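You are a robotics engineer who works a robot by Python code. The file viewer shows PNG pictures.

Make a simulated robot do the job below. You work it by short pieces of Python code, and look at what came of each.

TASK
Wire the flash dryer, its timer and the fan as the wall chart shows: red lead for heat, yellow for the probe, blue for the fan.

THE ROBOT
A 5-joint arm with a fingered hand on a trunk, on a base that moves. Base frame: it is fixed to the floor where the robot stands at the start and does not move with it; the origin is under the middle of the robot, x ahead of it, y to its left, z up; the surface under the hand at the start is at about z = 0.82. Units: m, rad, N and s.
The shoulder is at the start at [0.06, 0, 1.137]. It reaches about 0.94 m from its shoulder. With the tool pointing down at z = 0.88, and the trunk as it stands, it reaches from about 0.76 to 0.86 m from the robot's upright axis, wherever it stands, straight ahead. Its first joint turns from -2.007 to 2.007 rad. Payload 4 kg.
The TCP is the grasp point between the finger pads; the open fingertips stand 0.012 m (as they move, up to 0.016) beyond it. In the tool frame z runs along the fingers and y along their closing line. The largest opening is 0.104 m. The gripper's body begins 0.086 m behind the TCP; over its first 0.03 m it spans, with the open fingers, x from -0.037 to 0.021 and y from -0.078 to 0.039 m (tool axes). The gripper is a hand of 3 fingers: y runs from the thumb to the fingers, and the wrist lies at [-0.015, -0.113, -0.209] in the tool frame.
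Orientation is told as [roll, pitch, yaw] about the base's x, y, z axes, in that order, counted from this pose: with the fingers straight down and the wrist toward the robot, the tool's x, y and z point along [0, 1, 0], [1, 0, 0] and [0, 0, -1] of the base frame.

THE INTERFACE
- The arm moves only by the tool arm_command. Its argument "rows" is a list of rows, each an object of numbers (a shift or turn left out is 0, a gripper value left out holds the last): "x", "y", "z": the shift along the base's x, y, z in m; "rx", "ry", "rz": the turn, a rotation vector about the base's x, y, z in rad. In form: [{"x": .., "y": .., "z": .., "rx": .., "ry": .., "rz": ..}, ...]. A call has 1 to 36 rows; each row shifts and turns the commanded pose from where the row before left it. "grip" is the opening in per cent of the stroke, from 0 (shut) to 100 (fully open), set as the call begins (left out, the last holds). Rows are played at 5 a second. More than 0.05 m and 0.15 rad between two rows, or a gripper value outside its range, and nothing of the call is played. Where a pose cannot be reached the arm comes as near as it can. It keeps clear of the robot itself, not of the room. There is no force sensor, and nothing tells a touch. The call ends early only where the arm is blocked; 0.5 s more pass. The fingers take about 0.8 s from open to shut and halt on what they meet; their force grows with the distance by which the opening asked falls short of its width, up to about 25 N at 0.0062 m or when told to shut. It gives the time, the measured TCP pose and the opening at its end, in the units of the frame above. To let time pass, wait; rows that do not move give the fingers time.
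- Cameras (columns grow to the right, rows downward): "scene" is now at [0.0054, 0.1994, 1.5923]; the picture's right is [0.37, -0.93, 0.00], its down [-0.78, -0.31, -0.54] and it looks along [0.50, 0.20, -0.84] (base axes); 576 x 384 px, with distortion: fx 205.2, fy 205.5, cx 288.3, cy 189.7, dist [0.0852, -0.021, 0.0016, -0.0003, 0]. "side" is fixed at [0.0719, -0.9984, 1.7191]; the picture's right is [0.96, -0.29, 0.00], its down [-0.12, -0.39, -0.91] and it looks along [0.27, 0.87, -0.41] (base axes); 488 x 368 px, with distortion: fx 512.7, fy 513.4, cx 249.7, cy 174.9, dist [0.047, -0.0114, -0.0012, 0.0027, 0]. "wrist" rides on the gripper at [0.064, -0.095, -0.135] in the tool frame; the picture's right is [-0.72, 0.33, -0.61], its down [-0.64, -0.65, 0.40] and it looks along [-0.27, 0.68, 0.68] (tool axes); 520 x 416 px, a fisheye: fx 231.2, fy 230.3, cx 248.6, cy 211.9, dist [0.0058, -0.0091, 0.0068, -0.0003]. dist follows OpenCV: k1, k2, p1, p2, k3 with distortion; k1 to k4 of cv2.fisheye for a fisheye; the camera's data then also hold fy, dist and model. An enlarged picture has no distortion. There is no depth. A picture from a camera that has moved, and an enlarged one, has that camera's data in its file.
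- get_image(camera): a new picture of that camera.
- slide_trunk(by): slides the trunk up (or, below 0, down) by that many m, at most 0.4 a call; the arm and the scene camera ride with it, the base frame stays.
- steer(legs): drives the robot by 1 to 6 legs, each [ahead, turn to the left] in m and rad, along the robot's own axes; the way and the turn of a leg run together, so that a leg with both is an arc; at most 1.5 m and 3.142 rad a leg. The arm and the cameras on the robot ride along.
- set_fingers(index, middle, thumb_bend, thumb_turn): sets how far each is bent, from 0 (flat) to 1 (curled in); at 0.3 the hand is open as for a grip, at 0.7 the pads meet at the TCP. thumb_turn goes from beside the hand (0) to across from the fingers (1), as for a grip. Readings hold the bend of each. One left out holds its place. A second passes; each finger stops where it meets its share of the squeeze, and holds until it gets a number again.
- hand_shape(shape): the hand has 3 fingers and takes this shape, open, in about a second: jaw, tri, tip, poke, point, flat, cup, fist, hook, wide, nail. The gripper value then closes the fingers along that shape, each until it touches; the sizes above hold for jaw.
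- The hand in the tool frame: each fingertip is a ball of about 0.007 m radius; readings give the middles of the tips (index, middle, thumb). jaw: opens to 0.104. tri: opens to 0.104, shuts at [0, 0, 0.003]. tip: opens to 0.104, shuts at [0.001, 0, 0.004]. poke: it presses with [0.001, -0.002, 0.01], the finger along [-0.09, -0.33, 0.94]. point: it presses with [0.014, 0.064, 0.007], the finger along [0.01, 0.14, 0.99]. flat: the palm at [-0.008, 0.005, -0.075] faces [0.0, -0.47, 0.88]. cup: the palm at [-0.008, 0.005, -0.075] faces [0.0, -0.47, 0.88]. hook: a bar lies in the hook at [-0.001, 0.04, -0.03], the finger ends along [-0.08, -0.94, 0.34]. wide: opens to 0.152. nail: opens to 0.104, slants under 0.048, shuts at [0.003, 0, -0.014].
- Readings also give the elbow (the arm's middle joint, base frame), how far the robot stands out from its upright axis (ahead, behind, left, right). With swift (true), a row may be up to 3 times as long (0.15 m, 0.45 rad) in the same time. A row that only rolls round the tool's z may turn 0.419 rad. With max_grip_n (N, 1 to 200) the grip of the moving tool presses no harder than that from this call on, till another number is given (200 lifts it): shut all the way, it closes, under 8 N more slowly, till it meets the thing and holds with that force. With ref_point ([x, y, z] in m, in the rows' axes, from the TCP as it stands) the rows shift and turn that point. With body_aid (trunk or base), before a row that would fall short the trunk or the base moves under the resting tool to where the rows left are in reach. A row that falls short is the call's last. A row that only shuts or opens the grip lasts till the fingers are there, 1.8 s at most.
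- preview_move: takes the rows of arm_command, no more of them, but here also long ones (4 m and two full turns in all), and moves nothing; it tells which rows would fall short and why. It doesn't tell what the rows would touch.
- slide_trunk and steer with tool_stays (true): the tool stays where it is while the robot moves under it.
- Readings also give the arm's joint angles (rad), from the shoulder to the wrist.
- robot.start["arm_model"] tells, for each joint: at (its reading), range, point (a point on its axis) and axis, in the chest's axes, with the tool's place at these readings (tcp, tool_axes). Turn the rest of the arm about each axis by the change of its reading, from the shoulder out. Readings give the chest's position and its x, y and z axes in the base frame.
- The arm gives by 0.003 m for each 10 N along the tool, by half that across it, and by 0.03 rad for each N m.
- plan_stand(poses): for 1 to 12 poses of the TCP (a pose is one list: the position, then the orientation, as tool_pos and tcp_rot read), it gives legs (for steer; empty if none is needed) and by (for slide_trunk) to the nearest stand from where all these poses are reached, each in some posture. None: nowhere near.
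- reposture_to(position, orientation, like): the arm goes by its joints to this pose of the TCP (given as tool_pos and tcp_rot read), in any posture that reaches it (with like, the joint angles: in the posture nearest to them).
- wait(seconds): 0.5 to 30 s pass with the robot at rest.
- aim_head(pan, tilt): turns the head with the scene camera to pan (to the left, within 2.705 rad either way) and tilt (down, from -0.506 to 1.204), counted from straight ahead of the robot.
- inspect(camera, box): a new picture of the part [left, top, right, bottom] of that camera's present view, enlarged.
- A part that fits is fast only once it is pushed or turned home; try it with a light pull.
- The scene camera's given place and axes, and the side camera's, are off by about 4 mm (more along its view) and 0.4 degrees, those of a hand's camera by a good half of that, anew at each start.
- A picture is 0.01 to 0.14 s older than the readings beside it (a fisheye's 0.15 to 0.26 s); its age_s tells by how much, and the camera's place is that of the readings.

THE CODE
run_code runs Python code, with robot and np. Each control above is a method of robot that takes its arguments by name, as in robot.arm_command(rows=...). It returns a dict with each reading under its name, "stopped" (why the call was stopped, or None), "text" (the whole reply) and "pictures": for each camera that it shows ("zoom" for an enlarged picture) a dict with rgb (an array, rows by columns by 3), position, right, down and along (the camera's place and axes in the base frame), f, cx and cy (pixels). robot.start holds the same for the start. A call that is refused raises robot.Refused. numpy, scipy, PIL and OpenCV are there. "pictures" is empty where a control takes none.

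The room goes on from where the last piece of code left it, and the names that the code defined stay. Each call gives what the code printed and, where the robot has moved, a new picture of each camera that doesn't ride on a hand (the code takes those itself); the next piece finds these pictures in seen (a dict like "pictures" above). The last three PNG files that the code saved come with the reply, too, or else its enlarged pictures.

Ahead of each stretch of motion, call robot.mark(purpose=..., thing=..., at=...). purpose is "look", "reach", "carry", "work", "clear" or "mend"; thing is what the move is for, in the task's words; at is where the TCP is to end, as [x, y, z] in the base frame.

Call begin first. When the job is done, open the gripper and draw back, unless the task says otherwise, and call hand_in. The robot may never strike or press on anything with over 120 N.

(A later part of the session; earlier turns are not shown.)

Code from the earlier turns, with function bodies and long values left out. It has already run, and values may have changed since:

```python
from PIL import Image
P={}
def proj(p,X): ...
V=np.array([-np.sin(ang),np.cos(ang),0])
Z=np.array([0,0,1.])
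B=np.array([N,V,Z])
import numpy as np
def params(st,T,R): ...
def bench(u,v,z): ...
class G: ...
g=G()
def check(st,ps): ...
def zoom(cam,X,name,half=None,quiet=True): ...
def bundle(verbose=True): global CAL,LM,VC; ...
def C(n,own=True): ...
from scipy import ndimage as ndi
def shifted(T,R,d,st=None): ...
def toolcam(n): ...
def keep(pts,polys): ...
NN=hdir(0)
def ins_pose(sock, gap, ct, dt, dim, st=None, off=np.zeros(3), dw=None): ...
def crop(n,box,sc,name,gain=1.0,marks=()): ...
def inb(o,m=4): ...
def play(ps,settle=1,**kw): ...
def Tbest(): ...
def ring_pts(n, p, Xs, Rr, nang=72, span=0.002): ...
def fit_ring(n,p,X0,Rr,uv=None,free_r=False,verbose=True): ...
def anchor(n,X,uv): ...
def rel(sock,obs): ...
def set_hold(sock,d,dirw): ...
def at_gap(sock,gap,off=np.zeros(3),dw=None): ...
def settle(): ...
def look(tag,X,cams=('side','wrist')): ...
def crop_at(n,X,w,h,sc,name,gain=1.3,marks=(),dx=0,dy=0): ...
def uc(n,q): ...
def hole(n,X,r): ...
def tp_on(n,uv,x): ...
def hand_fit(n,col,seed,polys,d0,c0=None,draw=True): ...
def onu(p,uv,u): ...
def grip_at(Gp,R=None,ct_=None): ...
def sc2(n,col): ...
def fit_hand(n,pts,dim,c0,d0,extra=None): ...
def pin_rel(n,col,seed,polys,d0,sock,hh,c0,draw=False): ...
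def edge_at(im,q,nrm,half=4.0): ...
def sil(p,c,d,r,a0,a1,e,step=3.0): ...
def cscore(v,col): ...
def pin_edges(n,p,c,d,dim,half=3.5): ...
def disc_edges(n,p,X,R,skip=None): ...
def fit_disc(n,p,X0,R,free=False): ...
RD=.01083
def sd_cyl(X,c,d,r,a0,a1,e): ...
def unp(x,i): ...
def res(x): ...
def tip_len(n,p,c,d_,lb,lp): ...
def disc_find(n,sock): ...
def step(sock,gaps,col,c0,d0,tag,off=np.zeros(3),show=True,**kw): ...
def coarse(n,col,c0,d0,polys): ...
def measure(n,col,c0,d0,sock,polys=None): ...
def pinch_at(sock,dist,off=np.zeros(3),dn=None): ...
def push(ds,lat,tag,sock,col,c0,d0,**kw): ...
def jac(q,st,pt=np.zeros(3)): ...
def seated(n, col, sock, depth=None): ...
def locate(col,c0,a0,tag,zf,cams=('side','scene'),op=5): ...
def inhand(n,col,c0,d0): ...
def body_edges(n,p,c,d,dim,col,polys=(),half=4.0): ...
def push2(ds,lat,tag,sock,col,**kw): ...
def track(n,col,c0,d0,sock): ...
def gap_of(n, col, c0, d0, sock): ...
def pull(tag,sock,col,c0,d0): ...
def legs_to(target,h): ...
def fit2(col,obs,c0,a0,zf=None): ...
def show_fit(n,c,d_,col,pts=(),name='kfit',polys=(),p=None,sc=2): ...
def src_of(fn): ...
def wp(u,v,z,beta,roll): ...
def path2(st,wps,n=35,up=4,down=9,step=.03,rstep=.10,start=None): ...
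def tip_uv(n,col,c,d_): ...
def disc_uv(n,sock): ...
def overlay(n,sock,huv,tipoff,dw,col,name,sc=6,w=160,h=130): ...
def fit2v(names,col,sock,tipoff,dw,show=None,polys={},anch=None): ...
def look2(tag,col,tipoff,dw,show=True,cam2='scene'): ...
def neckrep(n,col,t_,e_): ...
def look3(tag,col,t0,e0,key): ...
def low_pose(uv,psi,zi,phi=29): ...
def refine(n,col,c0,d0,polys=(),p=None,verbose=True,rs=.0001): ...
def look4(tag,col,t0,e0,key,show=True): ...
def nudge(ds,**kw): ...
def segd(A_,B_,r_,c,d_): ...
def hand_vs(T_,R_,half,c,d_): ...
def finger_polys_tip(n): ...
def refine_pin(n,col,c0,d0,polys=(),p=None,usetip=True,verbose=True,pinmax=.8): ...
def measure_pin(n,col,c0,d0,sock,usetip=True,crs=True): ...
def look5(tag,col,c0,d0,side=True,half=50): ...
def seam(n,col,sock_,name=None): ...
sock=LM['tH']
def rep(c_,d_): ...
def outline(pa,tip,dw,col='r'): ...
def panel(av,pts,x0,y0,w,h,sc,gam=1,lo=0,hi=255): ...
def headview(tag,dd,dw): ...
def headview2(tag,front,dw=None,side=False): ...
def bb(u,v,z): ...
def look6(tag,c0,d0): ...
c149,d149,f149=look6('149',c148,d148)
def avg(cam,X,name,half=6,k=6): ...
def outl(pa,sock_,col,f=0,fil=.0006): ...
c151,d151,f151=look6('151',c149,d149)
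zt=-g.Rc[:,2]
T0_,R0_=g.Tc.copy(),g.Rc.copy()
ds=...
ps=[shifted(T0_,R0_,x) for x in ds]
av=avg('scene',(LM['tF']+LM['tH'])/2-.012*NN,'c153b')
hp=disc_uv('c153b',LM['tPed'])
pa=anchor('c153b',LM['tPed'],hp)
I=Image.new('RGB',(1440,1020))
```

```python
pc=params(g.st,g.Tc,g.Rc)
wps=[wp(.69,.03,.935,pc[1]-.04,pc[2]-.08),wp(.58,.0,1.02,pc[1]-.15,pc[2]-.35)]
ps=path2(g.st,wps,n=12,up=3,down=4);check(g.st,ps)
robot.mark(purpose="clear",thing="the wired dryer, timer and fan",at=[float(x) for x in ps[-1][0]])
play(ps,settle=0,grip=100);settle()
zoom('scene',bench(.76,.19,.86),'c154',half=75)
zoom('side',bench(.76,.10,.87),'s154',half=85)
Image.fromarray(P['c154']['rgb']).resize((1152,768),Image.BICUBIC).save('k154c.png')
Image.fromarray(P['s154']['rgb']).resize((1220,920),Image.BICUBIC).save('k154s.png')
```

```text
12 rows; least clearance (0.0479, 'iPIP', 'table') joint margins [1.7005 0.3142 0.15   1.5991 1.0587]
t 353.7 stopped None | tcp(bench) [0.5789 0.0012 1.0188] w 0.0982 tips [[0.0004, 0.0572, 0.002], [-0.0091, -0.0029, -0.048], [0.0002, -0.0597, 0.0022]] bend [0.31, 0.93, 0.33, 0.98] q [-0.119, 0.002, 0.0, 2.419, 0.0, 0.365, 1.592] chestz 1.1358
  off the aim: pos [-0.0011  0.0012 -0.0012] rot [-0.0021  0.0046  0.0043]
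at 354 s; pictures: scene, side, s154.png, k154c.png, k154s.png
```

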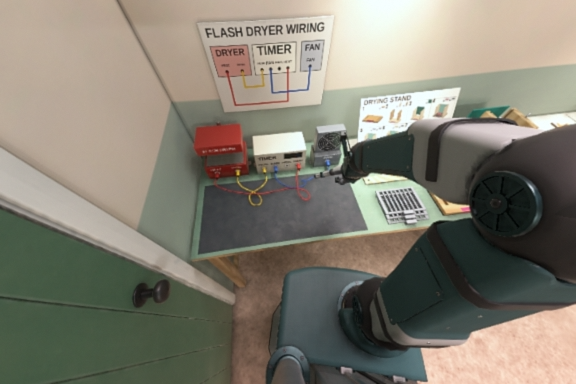

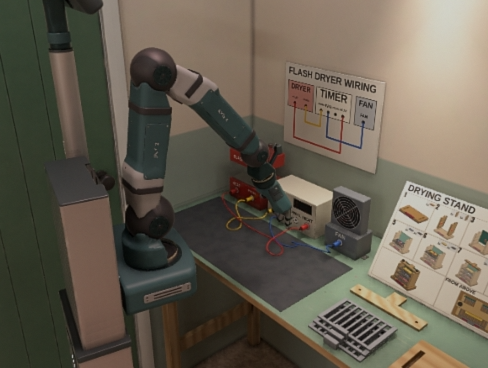

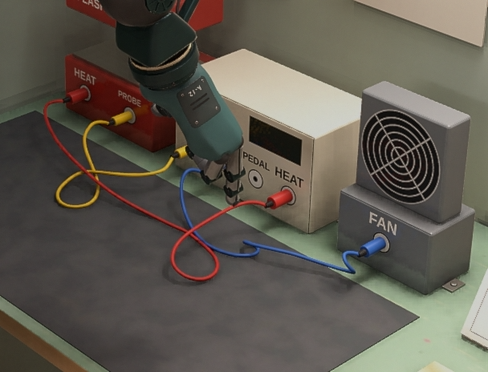

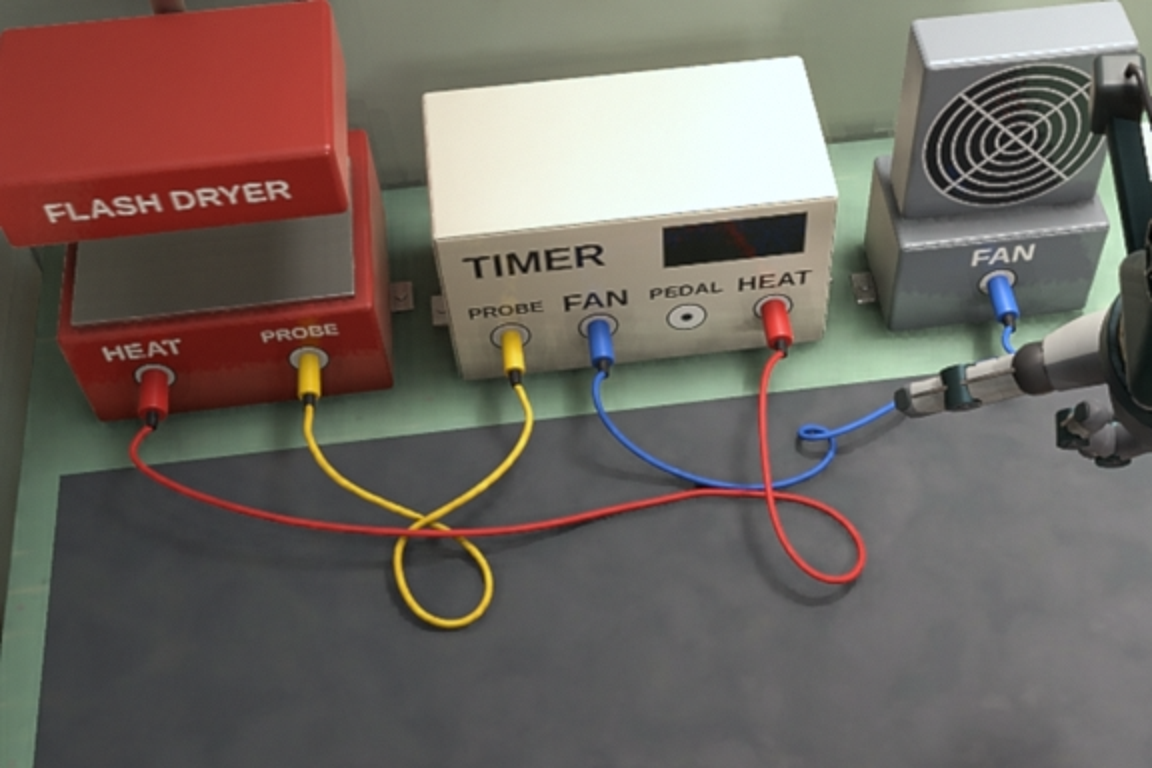

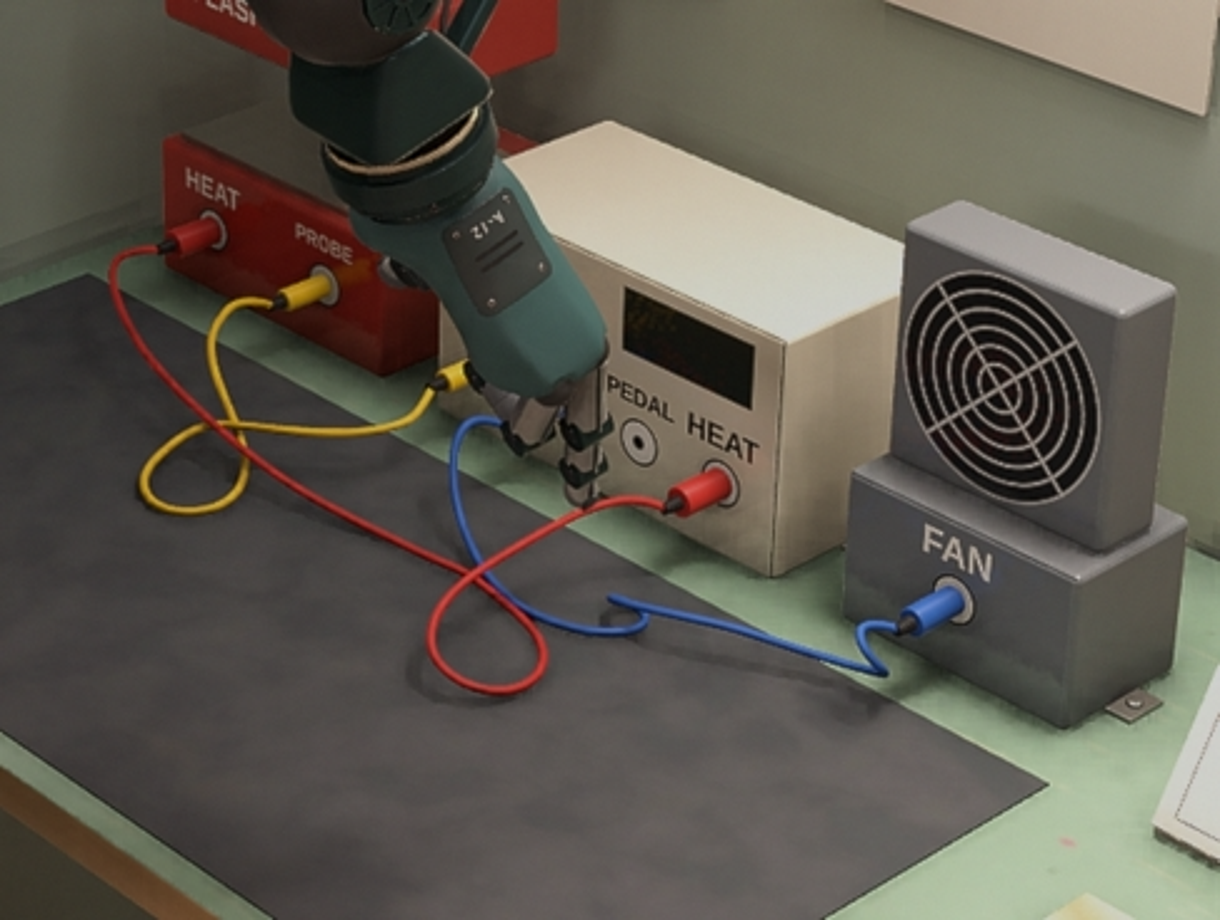

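```python
def ringfit(av,pa,X):
    # shift of the picture that lays the socket's dark ring on its model (upper half only)
    aa=np.linspace(-.2,np.pi+.2,50);gy=av.mean(2)
    def val(sh,r_): 
        q=np.array([proj(pa,X+r_*(np.cos(a)*V+np.sin(a)*Z)) for a in aa])+sh
        return ndi.map_coordinates(gy,[q[:,1],q[:,0]],order=1).mean()
    Q1=np.array([proj(pa,X+(RD-.0005)*(np.cos(a)*V+np.sin(a)*Z)) for a in aa]);Q2=np.array([proj(pa,X+(RD+.0005)*(np.cos(a)*V+np.sin(a)*Z)) for a in aa])
    best=None
    for dx in np.arange(-22,22.1,.5):
        for dy in np.arange(-22,22.1,.5):
            s=ndi.map_coordinates(gy,[Q1[:,1]+dy,Q1[:,0]+dx],order=1).mean()-ndi.map_coordinates(gy,[Q2[:,1]+dy,Q2[:,0]+dx],order=1).mean()
            if best is None or s>best[0]: best=(s,dx,dy)
    return np.array(best[1:])
I=Image.new('RGB',(1440,1280))
for j,(k,col) in enumerate((('dH','r'),('dP','y'),('tP','y'),('tF','b'),('tH','r'),('fF','b'))):
    n='c155'+k;av=avg('scene',LM[k]-.012*NN,n,k=3);p0=C(n);sh=ringfit(av,p0,LM[k]);pa=anchor(n,LM[k],proj(p0,LM[k])+sh)
    u=proj(pa,LM[k]-.012*NN).astype(int);print(k,sh)
    I.paste(panel(av,outl(pa,LM[k],col),u[0]-60,u[1]-80,120,160,4,.7),(480*(j%3),640*(j//3)))
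r=robot.inspect(camera='scene',box=[190,8,345,118])
Image.fromarray(r['pictures']['zoom']['rgb']).resize((1152,768),Image.BICUBIC).save('k155chart.png')
I.save('k155.png')
a=robot.start['pictures']['side']['rgb'];b=robot.get_image(camera='side')['pictures']['side']['rgb']
Image.fromarray(np.concatenate([a[40:,180:],b[40:,180:]],1)).resize((1540,820),Image.BICUBIC).save('k155cmp.png')
```

```text
dH [1. 0.]
dP [0.5 0. ]
tP [0.5 0.5]
tF [0.5 0.5]
tH [0. 1.]
fF [0.5 0.5]
at 354 s; pictures: k155chart.png, k155.png, k155cmp.png
```

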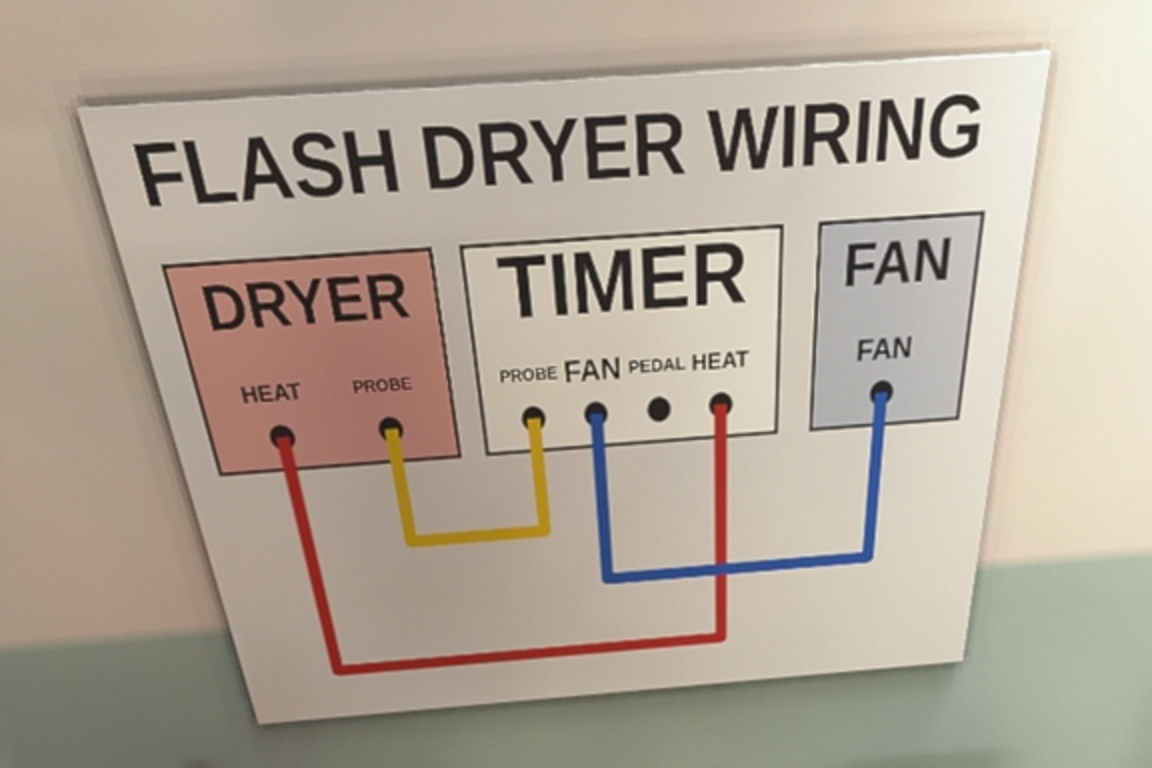

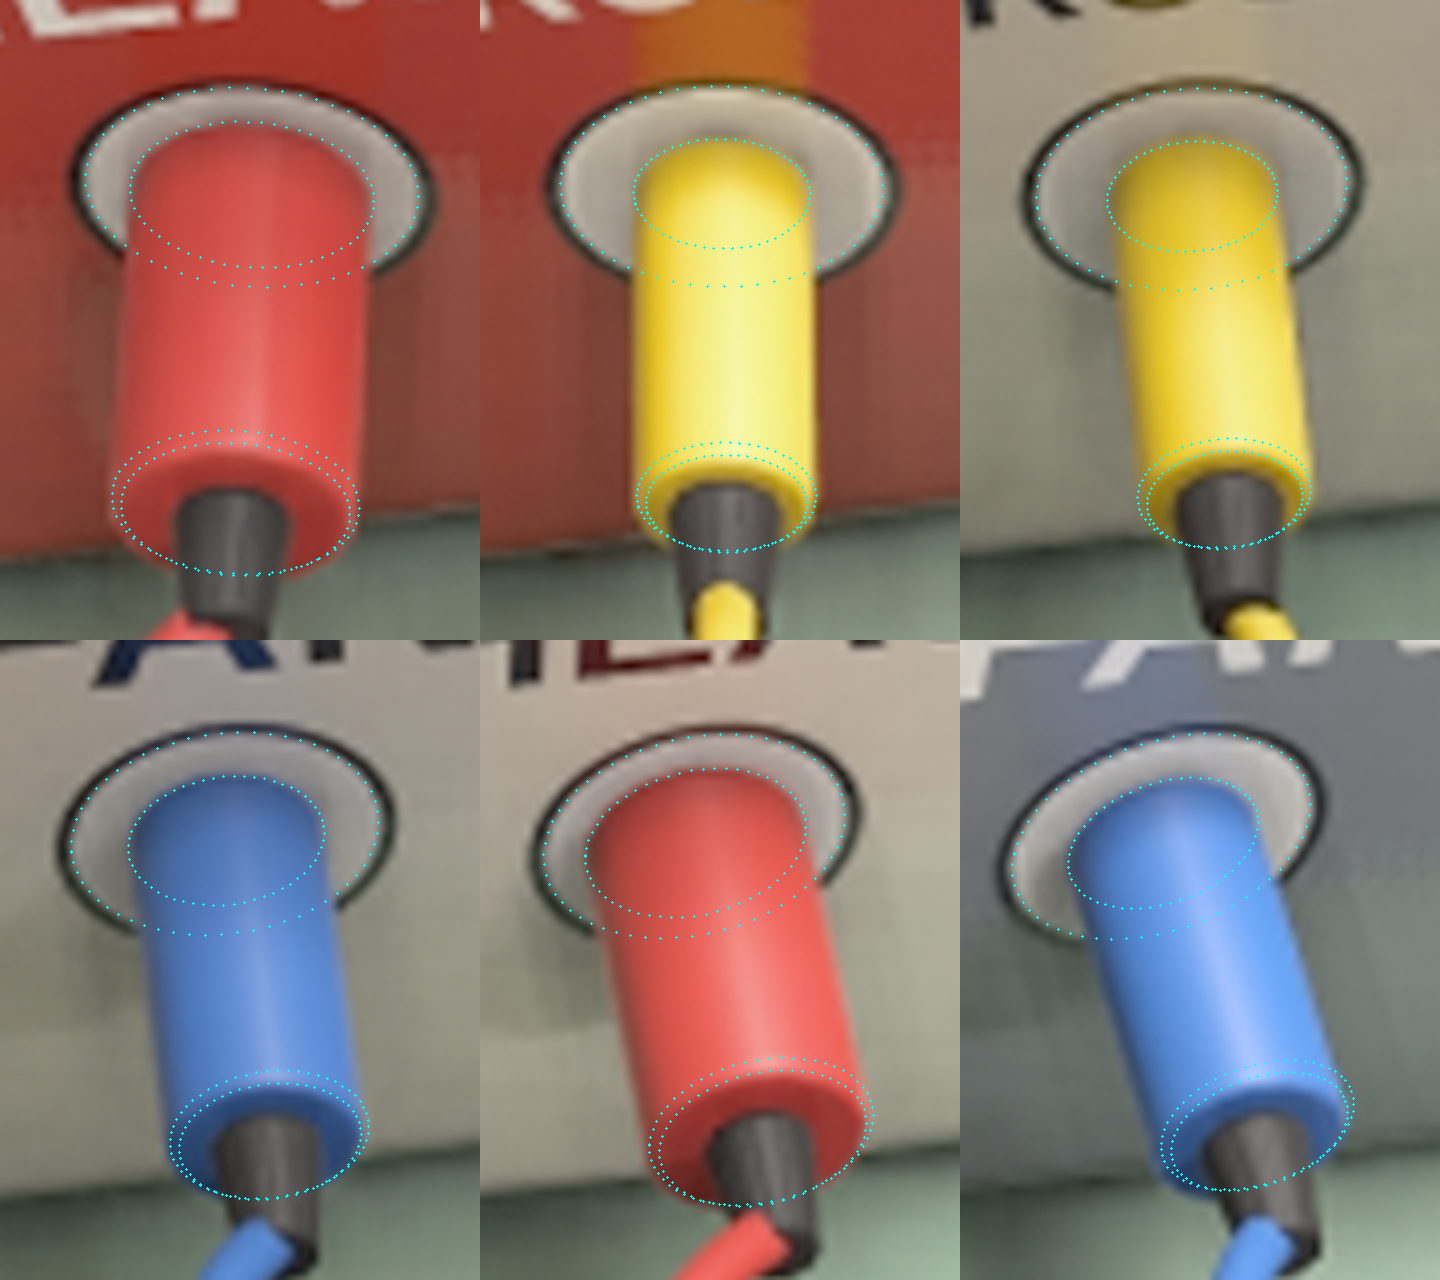

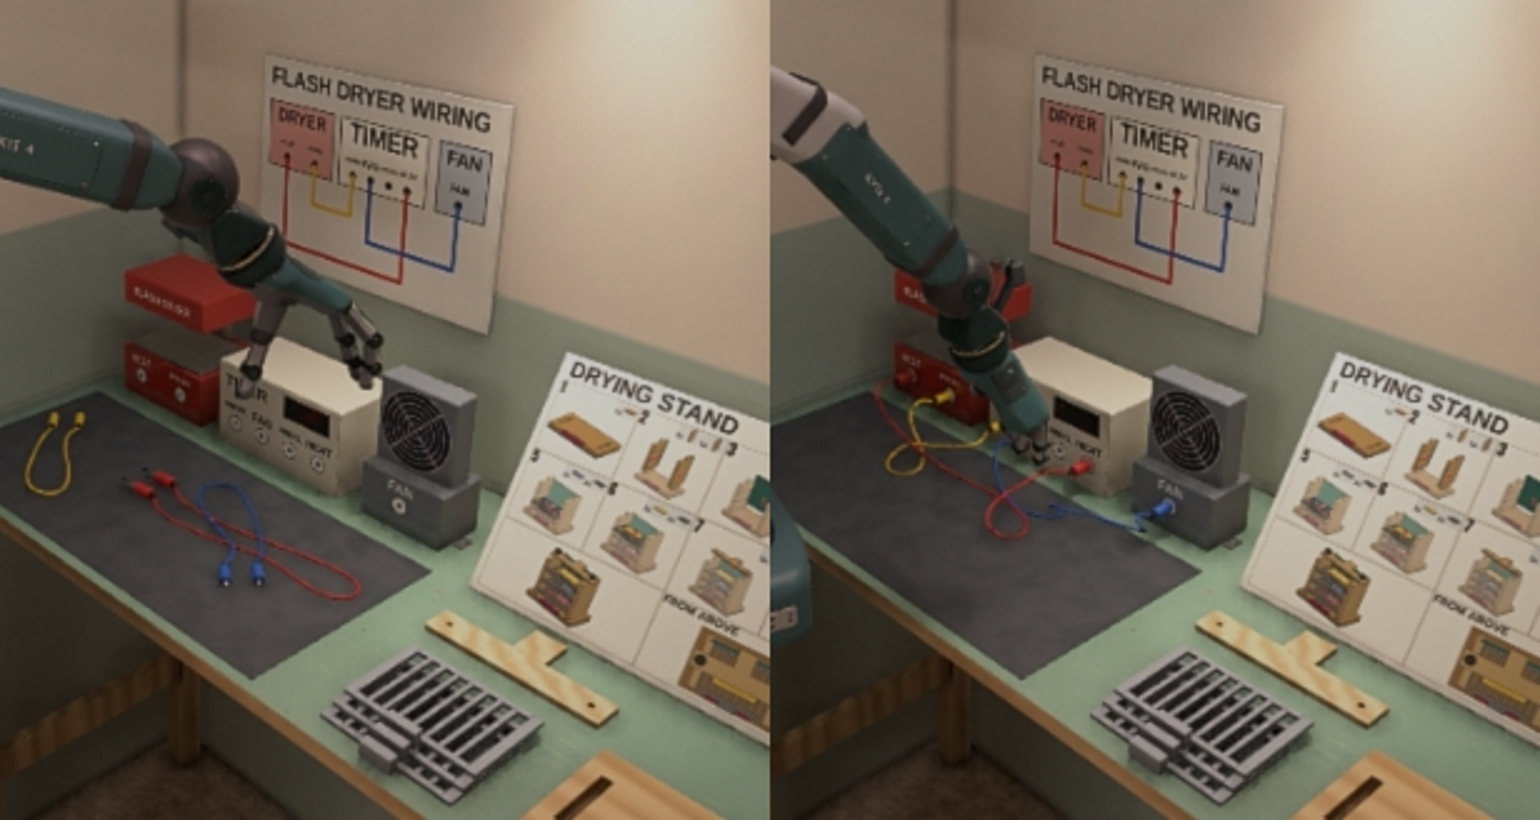

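Request:
hand_in()

```text
Handed in.
```

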